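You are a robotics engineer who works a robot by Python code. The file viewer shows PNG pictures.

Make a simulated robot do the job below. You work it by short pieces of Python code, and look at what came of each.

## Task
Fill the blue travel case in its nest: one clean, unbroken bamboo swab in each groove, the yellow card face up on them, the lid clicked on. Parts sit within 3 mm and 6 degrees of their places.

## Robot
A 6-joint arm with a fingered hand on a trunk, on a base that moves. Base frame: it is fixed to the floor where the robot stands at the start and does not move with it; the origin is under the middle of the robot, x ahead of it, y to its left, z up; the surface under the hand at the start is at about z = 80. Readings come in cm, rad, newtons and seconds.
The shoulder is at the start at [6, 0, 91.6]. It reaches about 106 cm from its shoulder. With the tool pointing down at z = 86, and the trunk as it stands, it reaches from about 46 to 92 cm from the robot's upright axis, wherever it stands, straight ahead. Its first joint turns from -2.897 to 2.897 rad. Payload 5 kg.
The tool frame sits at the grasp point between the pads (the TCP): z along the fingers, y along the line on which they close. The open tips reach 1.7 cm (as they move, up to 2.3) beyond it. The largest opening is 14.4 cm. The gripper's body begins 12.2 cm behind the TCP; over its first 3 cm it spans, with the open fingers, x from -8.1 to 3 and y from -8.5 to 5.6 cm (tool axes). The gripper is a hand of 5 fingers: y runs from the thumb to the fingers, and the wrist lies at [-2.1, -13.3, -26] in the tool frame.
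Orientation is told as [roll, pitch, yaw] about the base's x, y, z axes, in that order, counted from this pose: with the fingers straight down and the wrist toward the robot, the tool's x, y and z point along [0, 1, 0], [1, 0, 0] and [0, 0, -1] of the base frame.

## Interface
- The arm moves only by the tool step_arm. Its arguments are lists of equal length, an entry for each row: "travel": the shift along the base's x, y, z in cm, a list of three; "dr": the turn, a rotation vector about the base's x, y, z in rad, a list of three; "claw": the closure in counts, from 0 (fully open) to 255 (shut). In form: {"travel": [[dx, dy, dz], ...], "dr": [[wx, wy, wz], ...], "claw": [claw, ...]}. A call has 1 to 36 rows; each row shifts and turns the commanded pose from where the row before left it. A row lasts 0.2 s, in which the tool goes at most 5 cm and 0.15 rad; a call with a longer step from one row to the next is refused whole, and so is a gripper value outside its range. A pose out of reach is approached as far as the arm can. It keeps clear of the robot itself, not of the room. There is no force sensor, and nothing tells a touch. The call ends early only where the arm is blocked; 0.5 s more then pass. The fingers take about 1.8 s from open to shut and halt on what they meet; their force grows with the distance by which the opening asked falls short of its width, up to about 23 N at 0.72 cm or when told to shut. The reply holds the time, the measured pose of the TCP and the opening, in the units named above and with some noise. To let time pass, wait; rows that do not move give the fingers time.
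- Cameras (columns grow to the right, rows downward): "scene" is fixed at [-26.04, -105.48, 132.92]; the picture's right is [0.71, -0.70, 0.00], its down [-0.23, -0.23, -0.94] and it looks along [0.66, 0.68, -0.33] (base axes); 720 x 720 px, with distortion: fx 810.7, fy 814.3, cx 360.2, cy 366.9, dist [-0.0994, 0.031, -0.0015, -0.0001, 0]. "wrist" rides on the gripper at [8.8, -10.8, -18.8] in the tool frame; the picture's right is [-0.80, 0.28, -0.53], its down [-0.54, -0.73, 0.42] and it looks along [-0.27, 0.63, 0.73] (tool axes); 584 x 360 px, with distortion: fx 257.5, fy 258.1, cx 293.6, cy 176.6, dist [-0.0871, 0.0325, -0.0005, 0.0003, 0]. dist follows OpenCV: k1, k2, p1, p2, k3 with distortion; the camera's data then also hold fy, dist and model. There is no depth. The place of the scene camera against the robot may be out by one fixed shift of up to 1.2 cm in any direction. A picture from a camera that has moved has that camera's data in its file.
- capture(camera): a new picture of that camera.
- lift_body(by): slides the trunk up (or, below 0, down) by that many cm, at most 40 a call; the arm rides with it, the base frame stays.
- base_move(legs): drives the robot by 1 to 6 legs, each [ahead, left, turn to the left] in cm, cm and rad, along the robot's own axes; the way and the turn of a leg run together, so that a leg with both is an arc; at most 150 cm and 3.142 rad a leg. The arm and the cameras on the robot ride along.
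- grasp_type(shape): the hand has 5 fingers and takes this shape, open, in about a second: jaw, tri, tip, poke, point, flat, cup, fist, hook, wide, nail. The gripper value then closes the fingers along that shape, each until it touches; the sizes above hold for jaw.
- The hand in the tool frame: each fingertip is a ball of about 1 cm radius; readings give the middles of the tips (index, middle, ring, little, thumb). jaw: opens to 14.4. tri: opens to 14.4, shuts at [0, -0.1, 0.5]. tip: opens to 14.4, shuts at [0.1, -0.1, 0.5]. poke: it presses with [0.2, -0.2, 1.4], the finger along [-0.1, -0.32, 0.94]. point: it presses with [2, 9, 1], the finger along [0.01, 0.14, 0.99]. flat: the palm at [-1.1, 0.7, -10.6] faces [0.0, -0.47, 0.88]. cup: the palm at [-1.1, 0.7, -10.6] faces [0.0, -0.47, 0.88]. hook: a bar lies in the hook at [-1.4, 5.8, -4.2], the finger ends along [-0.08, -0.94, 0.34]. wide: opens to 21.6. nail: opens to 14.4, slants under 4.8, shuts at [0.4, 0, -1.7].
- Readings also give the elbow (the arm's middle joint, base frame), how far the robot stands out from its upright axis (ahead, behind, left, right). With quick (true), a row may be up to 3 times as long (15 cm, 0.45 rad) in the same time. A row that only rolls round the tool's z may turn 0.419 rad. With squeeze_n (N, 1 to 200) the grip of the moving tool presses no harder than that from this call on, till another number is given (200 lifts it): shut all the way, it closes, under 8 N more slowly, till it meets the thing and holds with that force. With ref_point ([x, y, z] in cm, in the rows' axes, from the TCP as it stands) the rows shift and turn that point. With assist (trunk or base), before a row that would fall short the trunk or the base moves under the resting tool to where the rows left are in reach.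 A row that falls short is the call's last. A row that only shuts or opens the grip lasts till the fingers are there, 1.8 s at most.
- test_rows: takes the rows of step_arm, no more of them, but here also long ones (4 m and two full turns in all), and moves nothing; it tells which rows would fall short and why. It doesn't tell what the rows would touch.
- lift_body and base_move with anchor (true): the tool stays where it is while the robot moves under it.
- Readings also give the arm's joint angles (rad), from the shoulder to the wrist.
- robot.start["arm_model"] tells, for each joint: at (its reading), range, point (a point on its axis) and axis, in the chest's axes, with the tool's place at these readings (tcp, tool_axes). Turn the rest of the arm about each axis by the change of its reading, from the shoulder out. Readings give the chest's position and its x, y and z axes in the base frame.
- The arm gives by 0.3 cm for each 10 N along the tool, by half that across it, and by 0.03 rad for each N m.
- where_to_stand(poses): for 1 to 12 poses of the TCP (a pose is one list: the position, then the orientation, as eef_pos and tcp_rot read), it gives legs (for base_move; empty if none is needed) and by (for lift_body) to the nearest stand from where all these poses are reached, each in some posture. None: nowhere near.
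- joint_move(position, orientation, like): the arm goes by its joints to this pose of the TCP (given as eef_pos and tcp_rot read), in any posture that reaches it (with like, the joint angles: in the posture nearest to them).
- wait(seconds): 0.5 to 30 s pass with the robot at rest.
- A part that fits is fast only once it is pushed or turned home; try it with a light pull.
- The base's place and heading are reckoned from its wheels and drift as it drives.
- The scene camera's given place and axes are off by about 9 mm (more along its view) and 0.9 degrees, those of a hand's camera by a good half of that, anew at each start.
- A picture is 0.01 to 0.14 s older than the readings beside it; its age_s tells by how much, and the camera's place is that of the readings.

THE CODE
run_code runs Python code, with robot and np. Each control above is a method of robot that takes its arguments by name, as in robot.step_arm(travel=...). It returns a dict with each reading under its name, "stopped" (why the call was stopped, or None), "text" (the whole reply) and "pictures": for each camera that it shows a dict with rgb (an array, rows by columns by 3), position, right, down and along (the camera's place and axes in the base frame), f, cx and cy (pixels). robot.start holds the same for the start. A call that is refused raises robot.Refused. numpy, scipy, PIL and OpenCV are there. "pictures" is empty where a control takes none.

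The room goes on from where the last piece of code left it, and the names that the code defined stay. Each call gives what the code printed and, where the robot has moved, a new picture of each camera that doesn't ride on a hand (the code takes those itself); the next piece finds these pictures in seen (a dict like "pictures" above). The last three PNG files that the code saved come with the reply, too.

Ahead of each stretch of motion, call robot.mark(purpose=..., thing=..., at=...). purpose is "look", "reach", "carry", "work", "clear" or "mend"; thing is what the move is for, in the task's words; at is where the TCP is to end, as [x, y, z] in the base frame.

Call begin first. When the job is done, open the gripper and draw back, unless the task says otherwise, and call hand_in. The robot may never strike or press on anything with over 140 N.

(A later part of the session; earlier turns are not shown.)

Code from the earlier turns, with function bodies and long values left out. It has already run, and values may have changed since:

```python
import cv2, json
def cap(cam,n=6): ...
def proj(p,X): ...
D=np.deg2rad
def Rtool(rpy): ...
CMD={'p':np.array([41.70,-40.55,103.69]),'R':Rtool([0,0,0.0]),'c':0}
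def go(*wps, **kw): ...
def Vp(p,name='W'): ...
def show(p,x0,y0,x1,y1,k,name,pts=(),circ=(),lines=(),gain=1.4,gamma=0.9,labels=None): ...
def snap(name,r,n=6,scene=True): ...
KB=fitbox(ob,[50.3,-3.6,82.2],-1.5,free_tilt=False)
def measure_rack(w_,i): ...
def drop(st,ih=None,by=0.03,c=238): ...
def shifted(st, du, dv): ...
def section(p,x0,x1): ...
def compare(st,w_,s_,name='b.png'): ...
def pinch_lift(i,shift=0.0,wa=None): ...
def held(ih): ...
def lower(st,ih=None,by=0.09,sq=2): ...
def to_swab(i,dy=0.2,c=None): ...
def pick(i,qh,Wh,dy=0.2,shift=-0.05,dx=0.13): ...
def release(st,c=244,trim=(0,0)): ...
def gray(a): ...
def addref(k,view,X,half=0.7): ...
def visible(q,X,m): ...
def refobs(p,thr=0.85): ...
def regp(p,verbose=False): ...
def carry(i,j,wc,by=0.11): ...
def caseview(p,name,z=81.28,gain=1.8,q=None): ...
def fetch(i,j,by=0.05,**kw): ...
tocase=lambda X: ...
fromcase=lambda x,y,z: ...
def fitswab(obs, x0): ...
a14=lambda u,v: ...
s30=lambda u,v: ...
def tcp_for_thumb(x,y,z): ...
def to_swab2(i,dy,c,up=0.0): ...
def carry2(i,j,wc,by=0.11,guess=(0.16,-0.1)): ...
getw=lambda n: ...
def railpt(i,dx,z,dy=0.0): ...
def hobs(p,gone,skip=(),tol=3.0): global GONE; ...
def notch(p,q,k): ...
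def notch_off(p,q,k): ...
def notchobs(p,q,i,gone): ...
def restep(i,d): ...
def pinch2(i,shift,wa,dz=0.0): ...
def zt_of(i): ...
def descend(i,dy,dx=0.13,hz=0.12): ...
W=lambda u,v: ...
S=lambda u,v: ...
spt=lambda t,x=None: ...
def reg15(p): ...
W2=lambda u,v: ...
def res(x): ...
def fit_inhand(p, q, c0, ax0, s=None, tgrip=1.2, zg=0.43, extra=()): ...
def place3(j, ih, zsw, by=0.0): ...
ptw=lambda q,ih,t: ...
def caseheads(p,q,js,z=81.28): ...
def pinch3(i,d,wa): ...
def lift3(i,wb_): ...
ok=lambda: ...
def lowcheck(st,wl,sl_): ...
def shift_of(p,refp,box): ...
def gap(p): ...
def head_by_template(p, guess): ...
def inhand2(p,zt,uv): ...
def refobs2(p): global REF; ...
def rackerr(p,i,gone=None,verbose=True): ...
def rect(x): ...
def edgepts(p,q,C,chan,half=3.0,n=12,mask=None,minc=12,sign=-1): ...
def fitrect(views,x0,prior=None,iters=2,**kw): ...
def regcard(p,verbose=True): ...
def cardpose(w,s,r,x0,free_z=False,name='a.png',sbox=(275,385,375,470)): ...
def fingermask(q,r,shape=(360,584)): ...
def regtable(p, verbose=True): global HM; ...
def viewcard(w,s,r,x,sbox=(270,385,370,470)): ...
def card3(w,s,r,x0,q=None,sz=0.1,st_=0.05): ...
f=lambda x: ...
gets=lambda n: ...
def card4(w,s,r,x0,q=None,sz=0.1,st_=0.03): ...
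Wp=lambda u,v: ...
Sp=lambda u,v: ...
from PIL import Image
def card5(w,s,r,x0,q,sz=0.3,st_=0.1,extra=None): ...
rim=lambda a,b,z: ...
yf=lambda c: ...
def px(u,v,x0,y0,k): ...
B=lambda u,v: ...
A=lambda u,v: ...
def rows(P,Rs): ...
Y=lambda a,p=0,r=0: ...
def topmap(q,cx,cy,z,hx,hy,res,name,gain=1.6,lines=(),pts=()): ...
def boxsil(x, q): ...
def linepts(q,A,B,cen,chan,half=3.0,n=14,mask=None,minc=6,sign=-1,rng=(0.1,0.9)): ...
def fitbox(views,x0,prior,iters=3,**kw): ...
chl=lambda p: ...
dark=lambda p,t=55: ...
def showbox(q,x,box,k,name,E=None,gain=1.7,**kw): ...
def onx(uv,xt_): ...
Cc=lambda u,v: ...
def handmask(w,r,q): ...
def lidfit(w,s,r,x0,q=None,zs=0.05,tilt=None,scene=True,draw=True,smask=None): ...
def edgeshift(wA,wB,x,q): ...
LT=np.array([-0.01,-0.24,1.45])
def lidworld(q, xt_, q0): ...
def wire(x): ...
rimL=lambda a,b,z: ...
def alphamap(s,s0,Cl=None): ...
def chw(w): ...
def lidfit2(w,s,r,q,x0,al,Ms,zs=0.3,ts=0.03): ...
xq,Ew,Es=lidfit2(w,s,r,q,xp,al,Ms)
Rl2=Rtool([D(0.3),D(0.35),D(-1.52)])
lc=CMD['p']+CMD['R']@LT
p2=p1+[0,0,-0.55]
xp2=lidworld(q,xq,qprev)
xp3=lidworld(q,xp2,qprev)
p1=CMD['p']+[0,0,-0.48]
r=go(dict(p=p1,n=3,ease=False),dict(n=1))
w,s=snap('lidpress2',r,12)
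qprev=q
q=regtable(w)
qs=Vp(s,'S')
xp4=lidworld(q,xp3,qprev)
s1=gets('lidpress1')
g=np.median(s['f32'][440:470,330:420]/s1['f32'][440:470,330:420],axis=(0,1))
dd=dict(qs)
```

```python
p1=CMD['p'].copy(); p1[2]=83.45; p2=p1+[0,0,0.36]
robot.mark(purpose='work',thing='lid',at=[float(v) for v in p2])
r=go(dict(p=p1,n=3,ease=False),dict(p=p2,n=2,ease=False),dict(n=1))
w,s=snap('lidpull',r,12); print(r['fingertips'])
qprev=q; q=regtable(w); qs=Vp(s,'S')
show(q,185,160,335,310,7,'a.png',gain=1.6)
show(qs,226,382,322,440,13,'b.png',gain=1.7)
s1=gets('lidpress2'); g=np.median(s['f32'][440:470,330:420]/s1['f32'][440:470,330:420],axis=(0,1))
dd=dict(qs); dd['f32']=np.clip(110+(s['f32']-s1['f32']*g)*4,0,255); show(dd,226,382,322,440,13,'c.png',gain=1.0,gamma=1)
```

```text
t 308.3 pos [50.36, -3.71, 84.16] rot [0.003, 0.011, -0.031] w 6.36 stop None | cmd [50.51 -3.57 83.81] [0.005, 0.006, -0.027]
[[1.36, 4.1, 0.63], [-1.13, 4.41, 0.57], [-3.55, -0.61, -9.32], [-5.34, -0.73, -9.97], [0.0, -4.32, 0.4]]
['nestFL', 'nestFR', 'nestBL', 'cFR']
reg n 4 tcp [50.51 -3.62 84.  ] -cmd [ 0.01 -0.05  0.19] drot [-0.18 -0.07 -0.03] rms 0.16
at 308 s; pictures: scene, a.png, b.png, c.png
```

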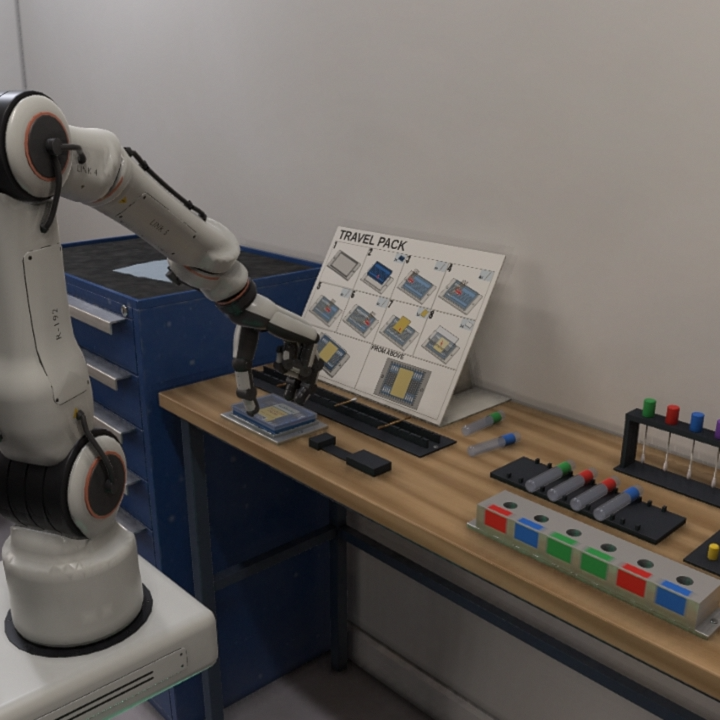

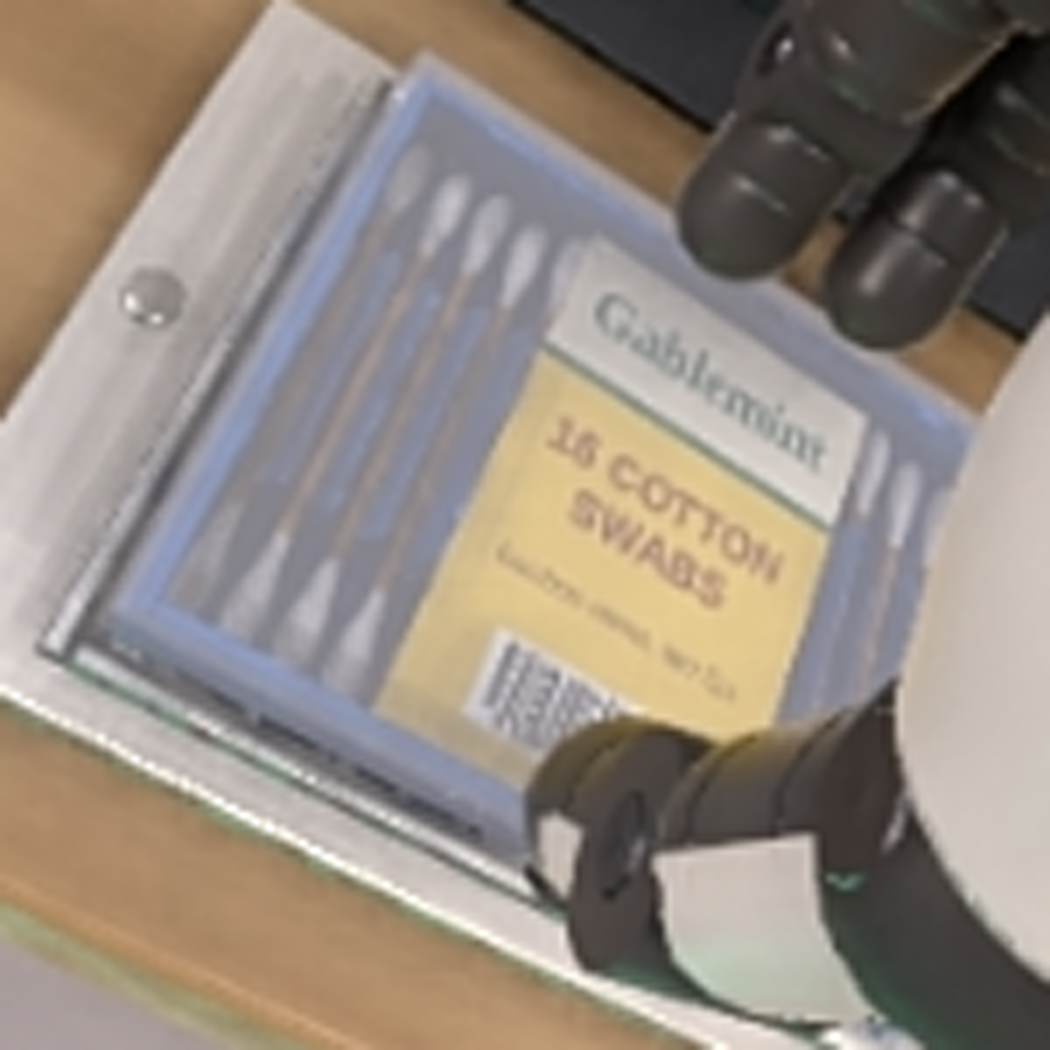

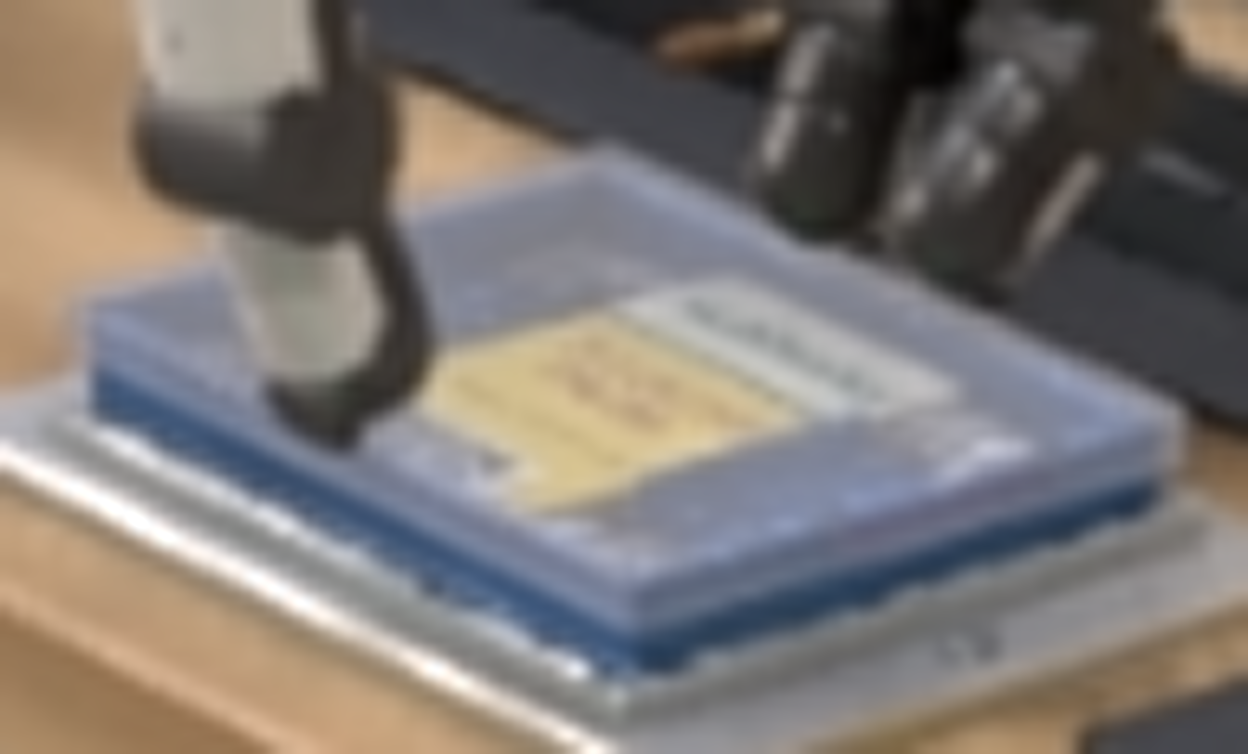

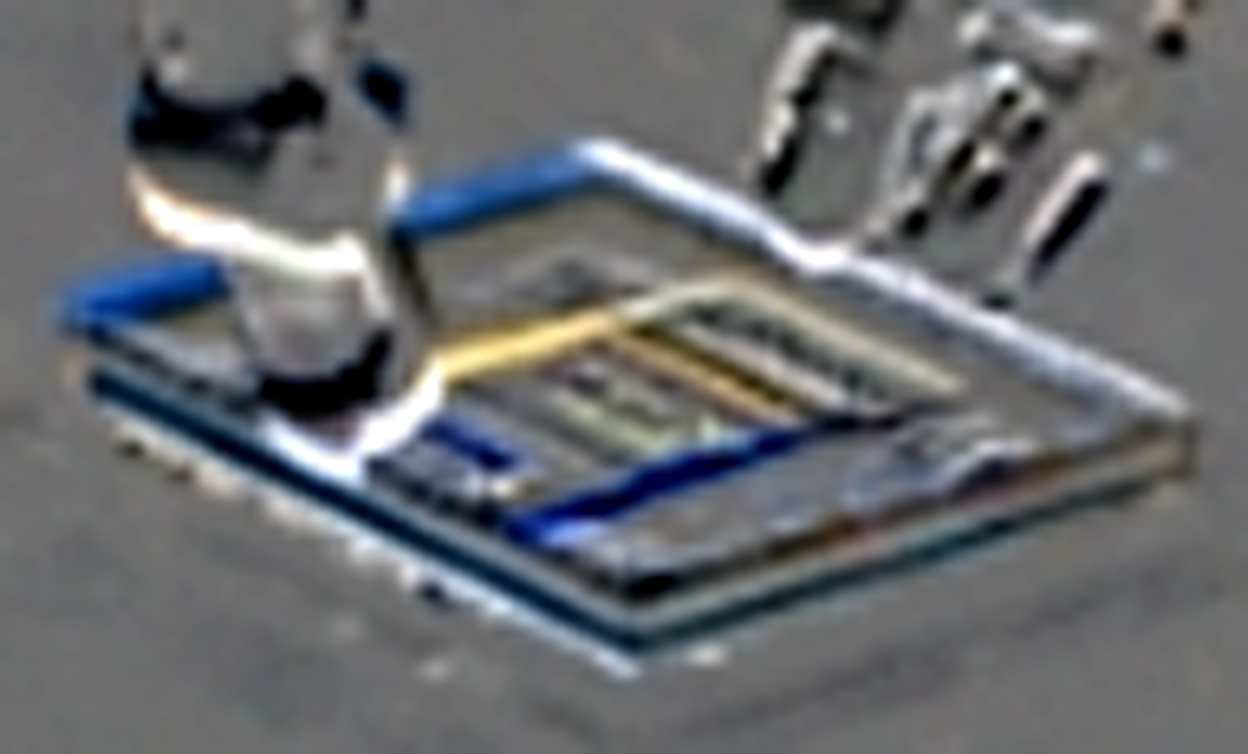

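```python
p1=CMD['p'].copy(); p1[2]=83.22
robot.mark(purpose='work',thing='blue travel case',at=[float(v) for v in p1])
r=go(dict(p=p1,n=3,ease=False),dict(n=1))
pe=np.array([49.0,-9.0,92.0])
robot.mark(purpose='clear',thing='lid',at=[float(v) for v in pe])
r=go(dict(p=p1+[0,0,0.26],n=1),dict(c=135,n=1),dict(c=112,n=1),dict(p=p1+[0,0,2.3],c=95,n=2,ease=False),dict(p=pe,R=Y(-3),c=0,n=5),dict(n=2))
w,s=snap('final',r,16); print(r['text'])
q=regtable(w); qs=Vp(s,'S')
caseview(w,'a.png',z=81.68,q=q,gain=1.5)
show(qs,226,382,322,440,13,'b.png',gain=1.7)
s1=gets('lidpress2'); g=np.median(s['f32'][440:470,330:420]/s1['f32'][440:470,330:420],axis=(0,1))
dd=dict(qs); dd['f32']=np.clip(110+(s['f32']-s1['f32']*g)*4,0,255); show(dd,226,382,322,440,13,'c.png',gain=1.0,gamma=1)
```

```text
t 309.3 pos [50.49, -3.57, 83.77] rot [0.005, 0.005, -0.032] w 6.37 stop None | cmd [50.51 -3.57 83.22] [0.005, 0.006, -0.027]
t 312.6 pos [48.77, -9.0, 92.25] rot [0.001, -0.003, -0.05] w 13.64 stop None | cmd [49. -9. 92.] [0.0, 0.0, -0.052]
clock: 312.6
eef_pos: [48.77, -9.0, 92.25]
tcp_rot: [0.001, -0.003, -0.05]
width: 13.64
shape: tri
fingertips: [[1.2, 7.78, 0.62], [-1.28, 8.25, 0.66], [-3.47, -1.0, -7.87], [-5.22, -1.25, -8.76], [0.02, -8.35, 0.35]]
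joint angles: [-0.382, -0.36, 0.0, 2.213, -0.611, 0.841, 0.429]
elbow: [-1.95, -25.92, 126.38]
joints allow a turn about the tool's z of: [3.665, -2.269]
trunk travel left (down, up): [-32.5, 26.5]
robot x, y, heading: [-0.05, -22.11, -0.001]
stands out: [59.6, 31.9, 31.9, 31.9]
chest position: [0.01, -22.32, 91.48]
chest axes: [[1.0, -0.0016, -0.0002], [0.0016, 1.0, -0.0006], [0.0002, 0.0006, 1.0]]
['nestFL', 'nestFR', 'scrR', 'nestBL']
reg n 4 tcp [48.98 -9.06 92.26] -cmd [-0.02 -0.06  0.26] drot [-0.05 -0.02  0.05] rms 0.16
at 319 s; pictures: scene, a.png, b.png, c.png
```

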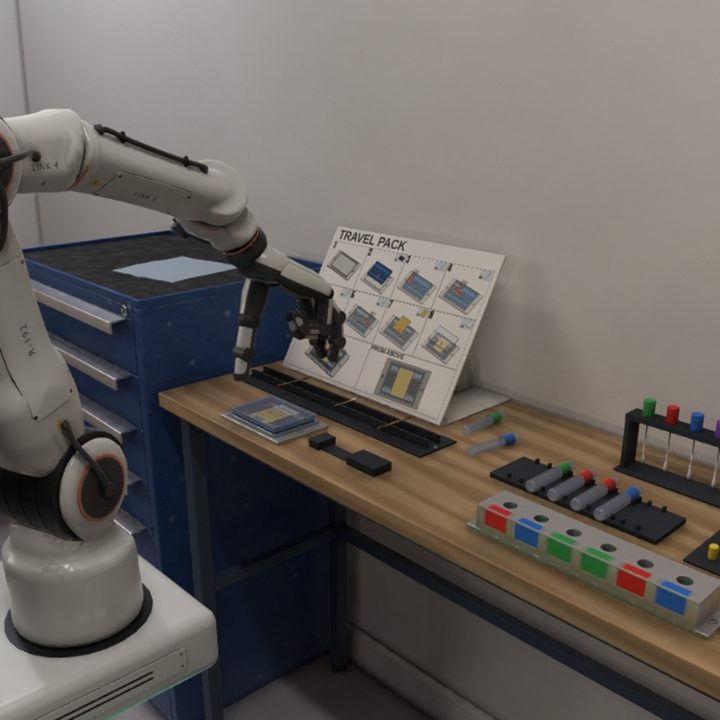

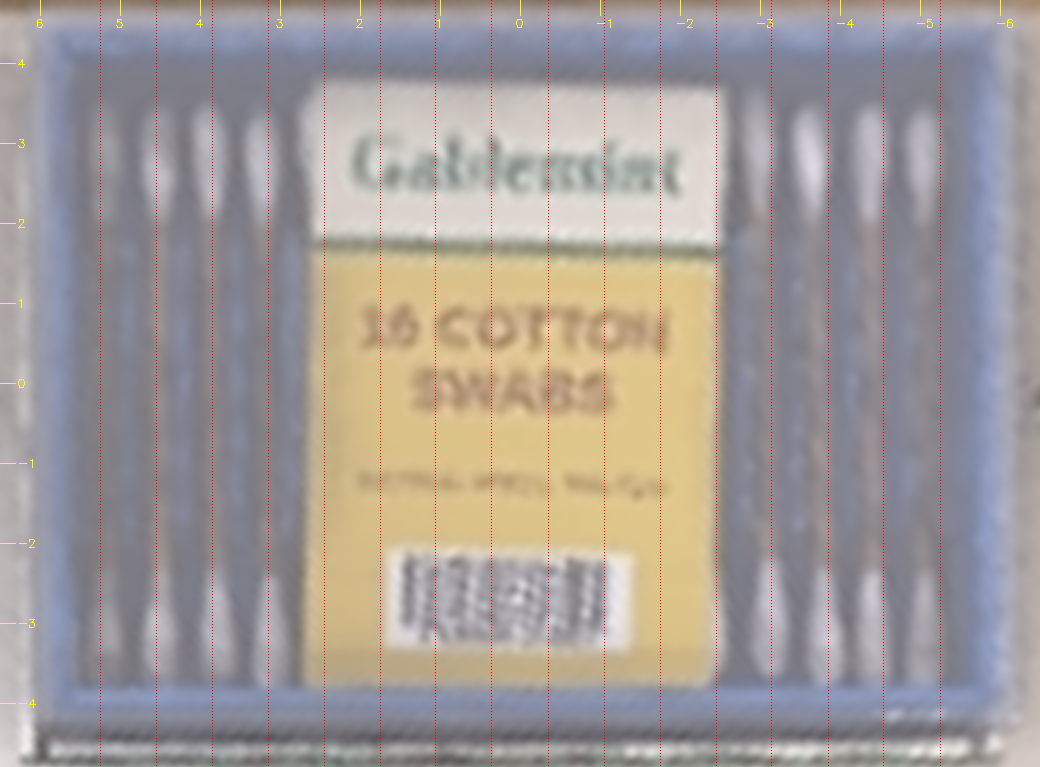

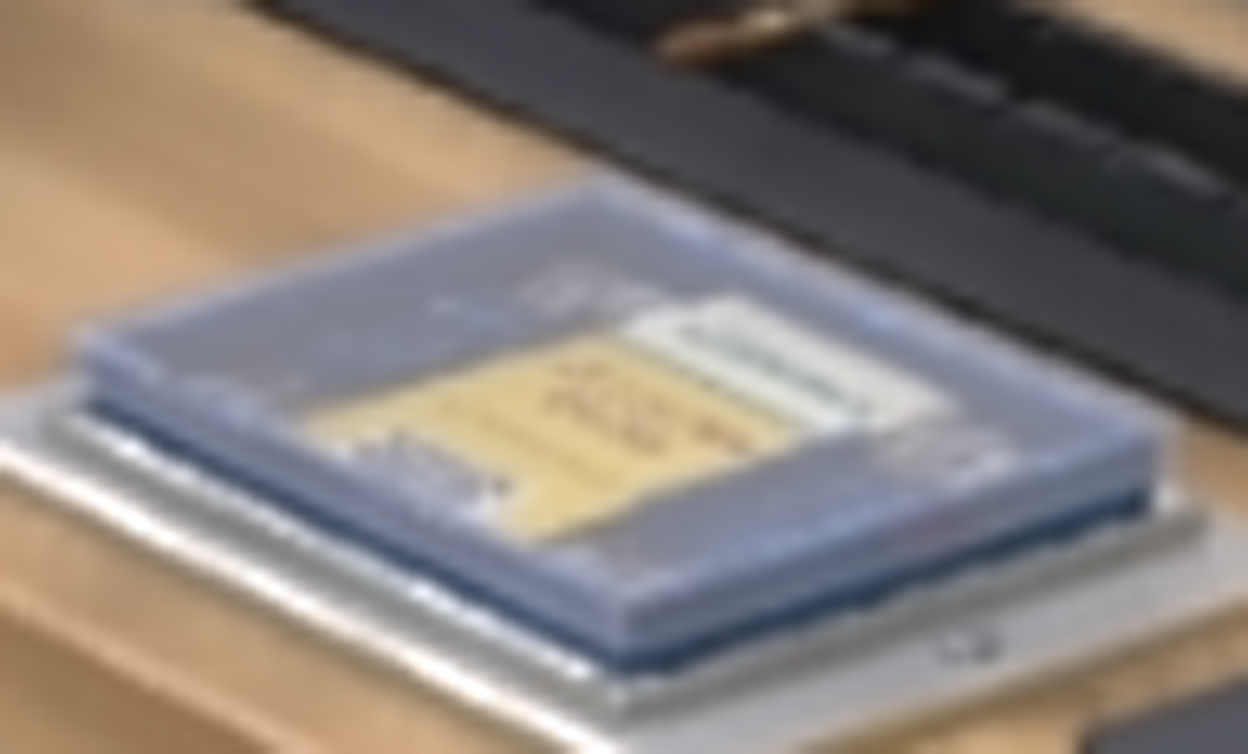

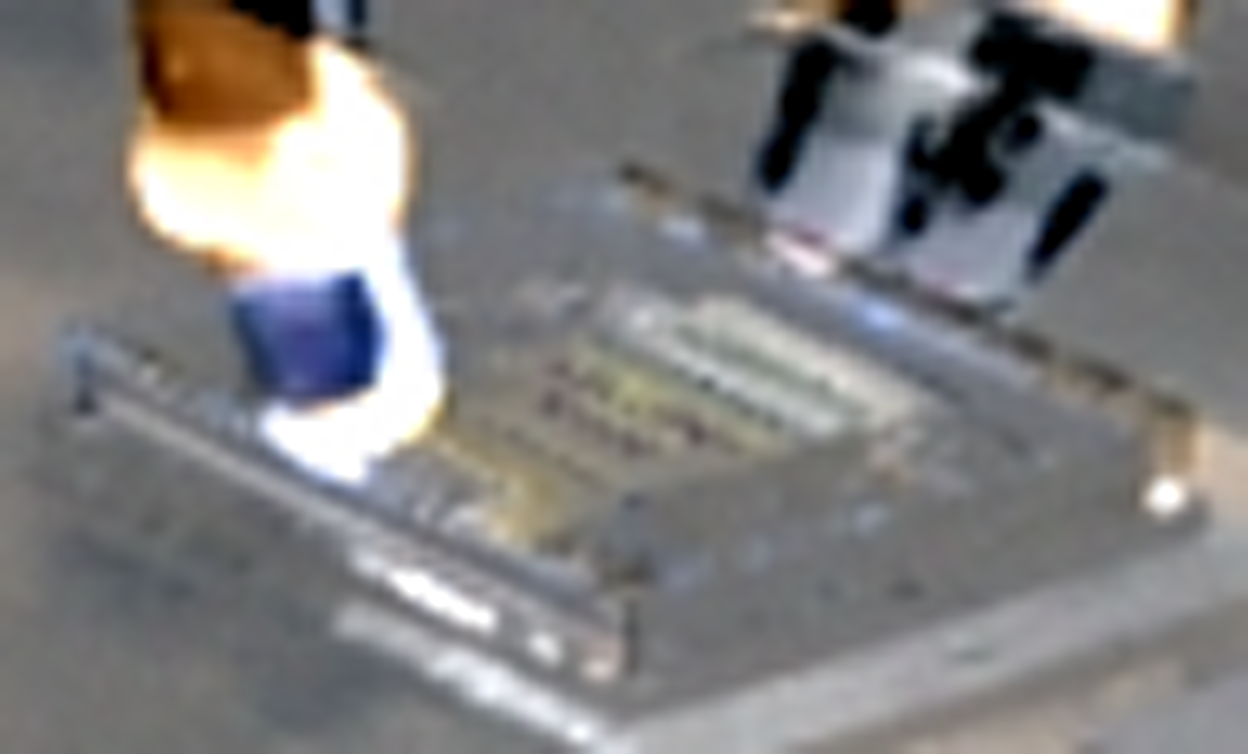

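```python
s2=cap('scene',12); w2=cap('wrist',12)
a=robot.start['pictures']['scene']['rgb'].astype(float); b=s2['f32']
g=np.median(b[380:620,480:720]/np.maximum(a[380:620,480:720],1),axis=(0,1))
box=(150,215,720,660)
A=a[box[1]:box[3],box[0]:box[2]]*g;Bm=b[box[1]:box[3],box[0]:box[2]]
d=np.clip(np.abs(cv2.GaussianBlur(A-Bm,(0,0),0.8))*5,0,255)
Image.fromarray(np.clip(np.vstack([np.hstack([A*1.3,Bm*1.3]),np.hstack([d,d*0])]),0,255).astype(np.uint8)).resize((1710,1335),Image.BICUBIC).save('a.png')
w2q=dict(q); w2q['f32']=w2['f32']; u=proj(q,KB[:3])[0].astype(int)
show(w2q,max(0,u[0]-100),max(0,u[1]-100),u[0]+100,min(360,u[1]+90),5,'b.png',gain=1.5)
gg=np.median(w2['f32']/np.maximum(w['f32'],1)); print('wrist change in the case',np.abs(cv2.GaussianBlur(w2['f32']-w['f32']*gg,(0,0),1))[u[1]-45:u[1]+45,u[0]-45:u[0]+45].max())
```

```text
wrist change in the case 2.1152596
at 326 s; pictures: a.png, b.png
```

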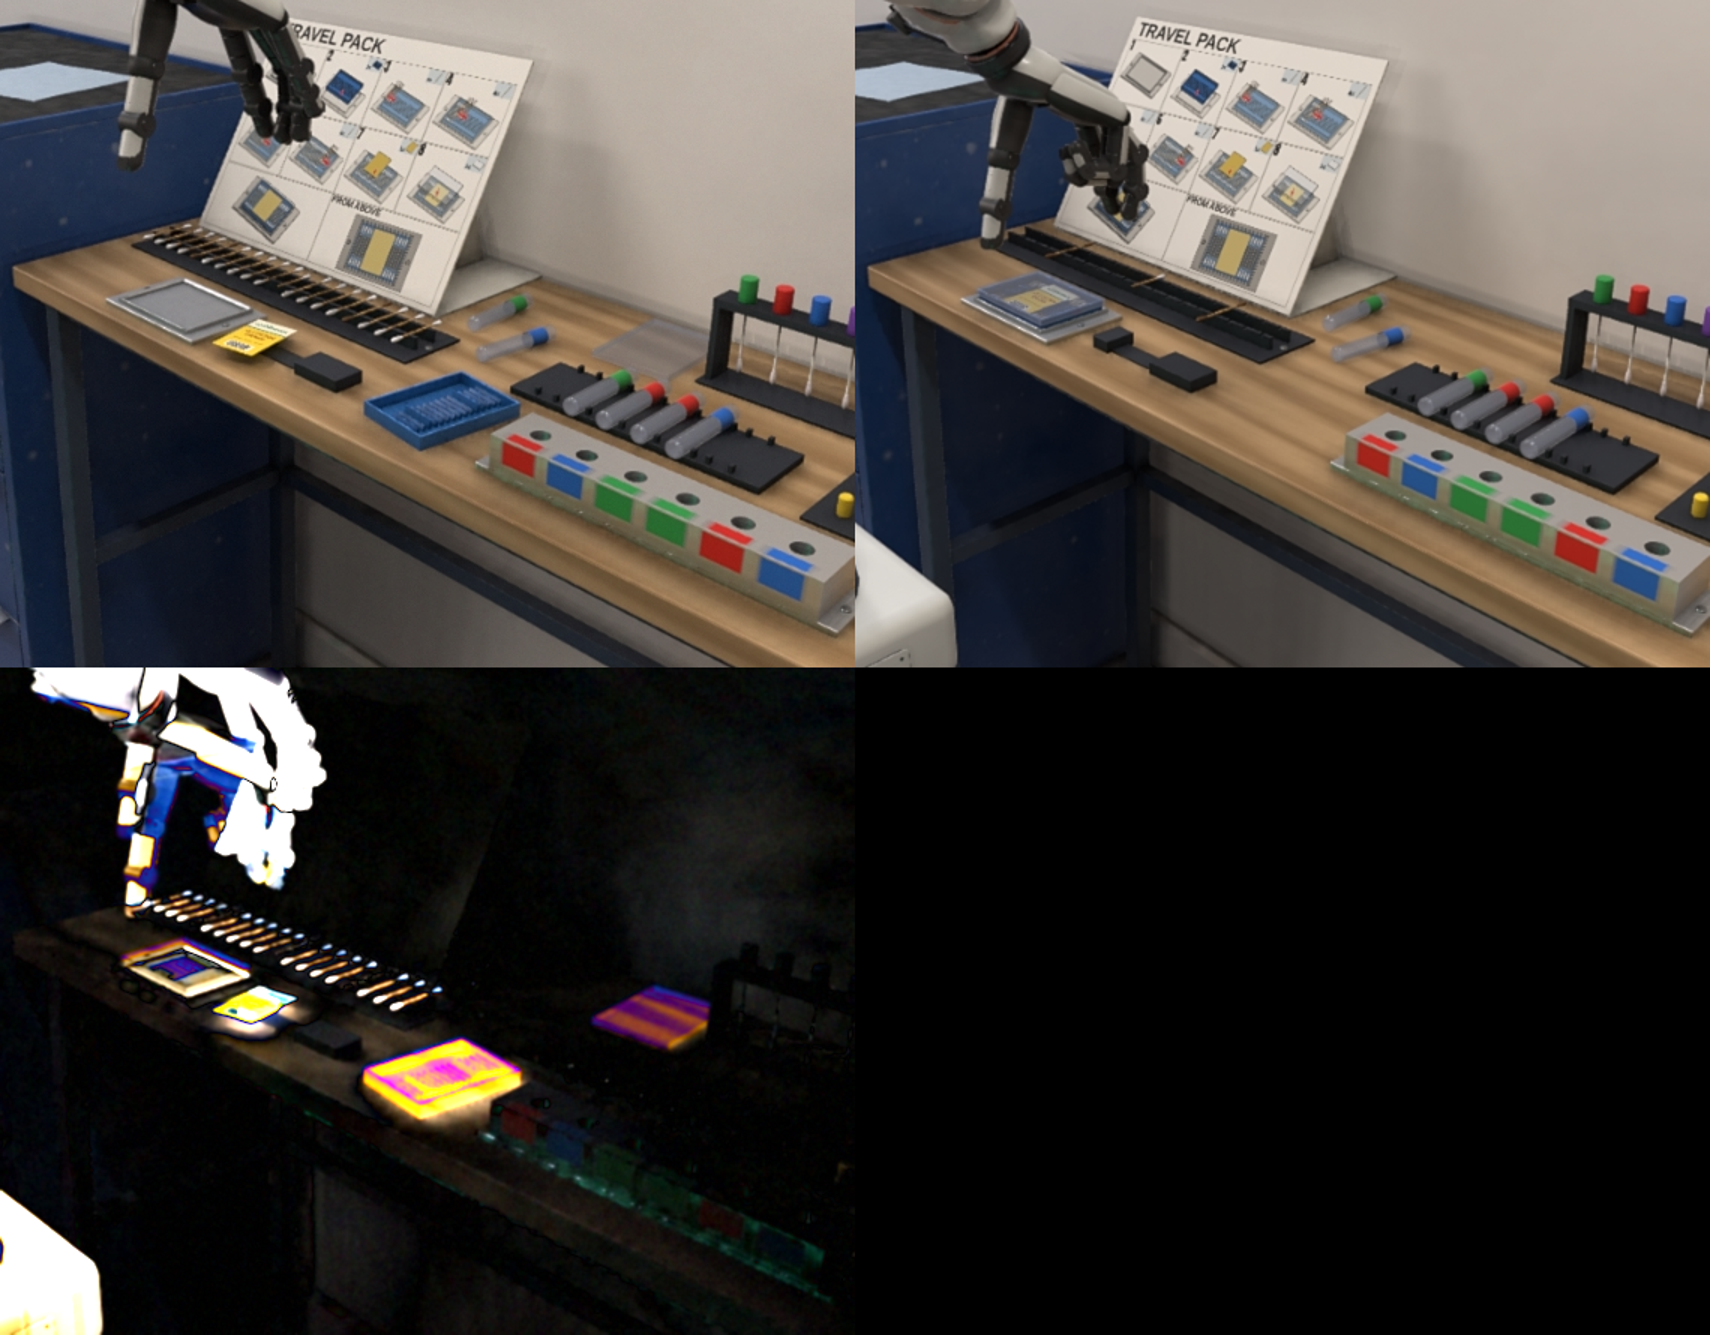

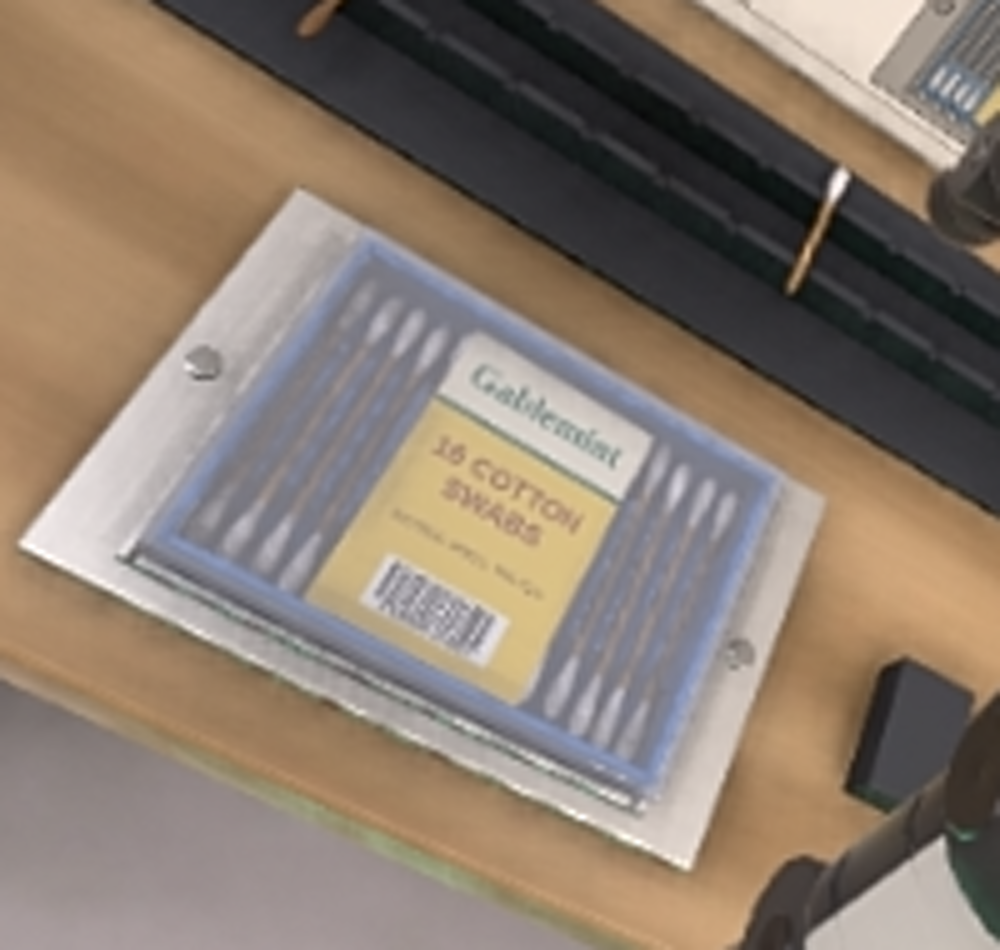

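Request:
hand_in()

```text
Handed in.
```

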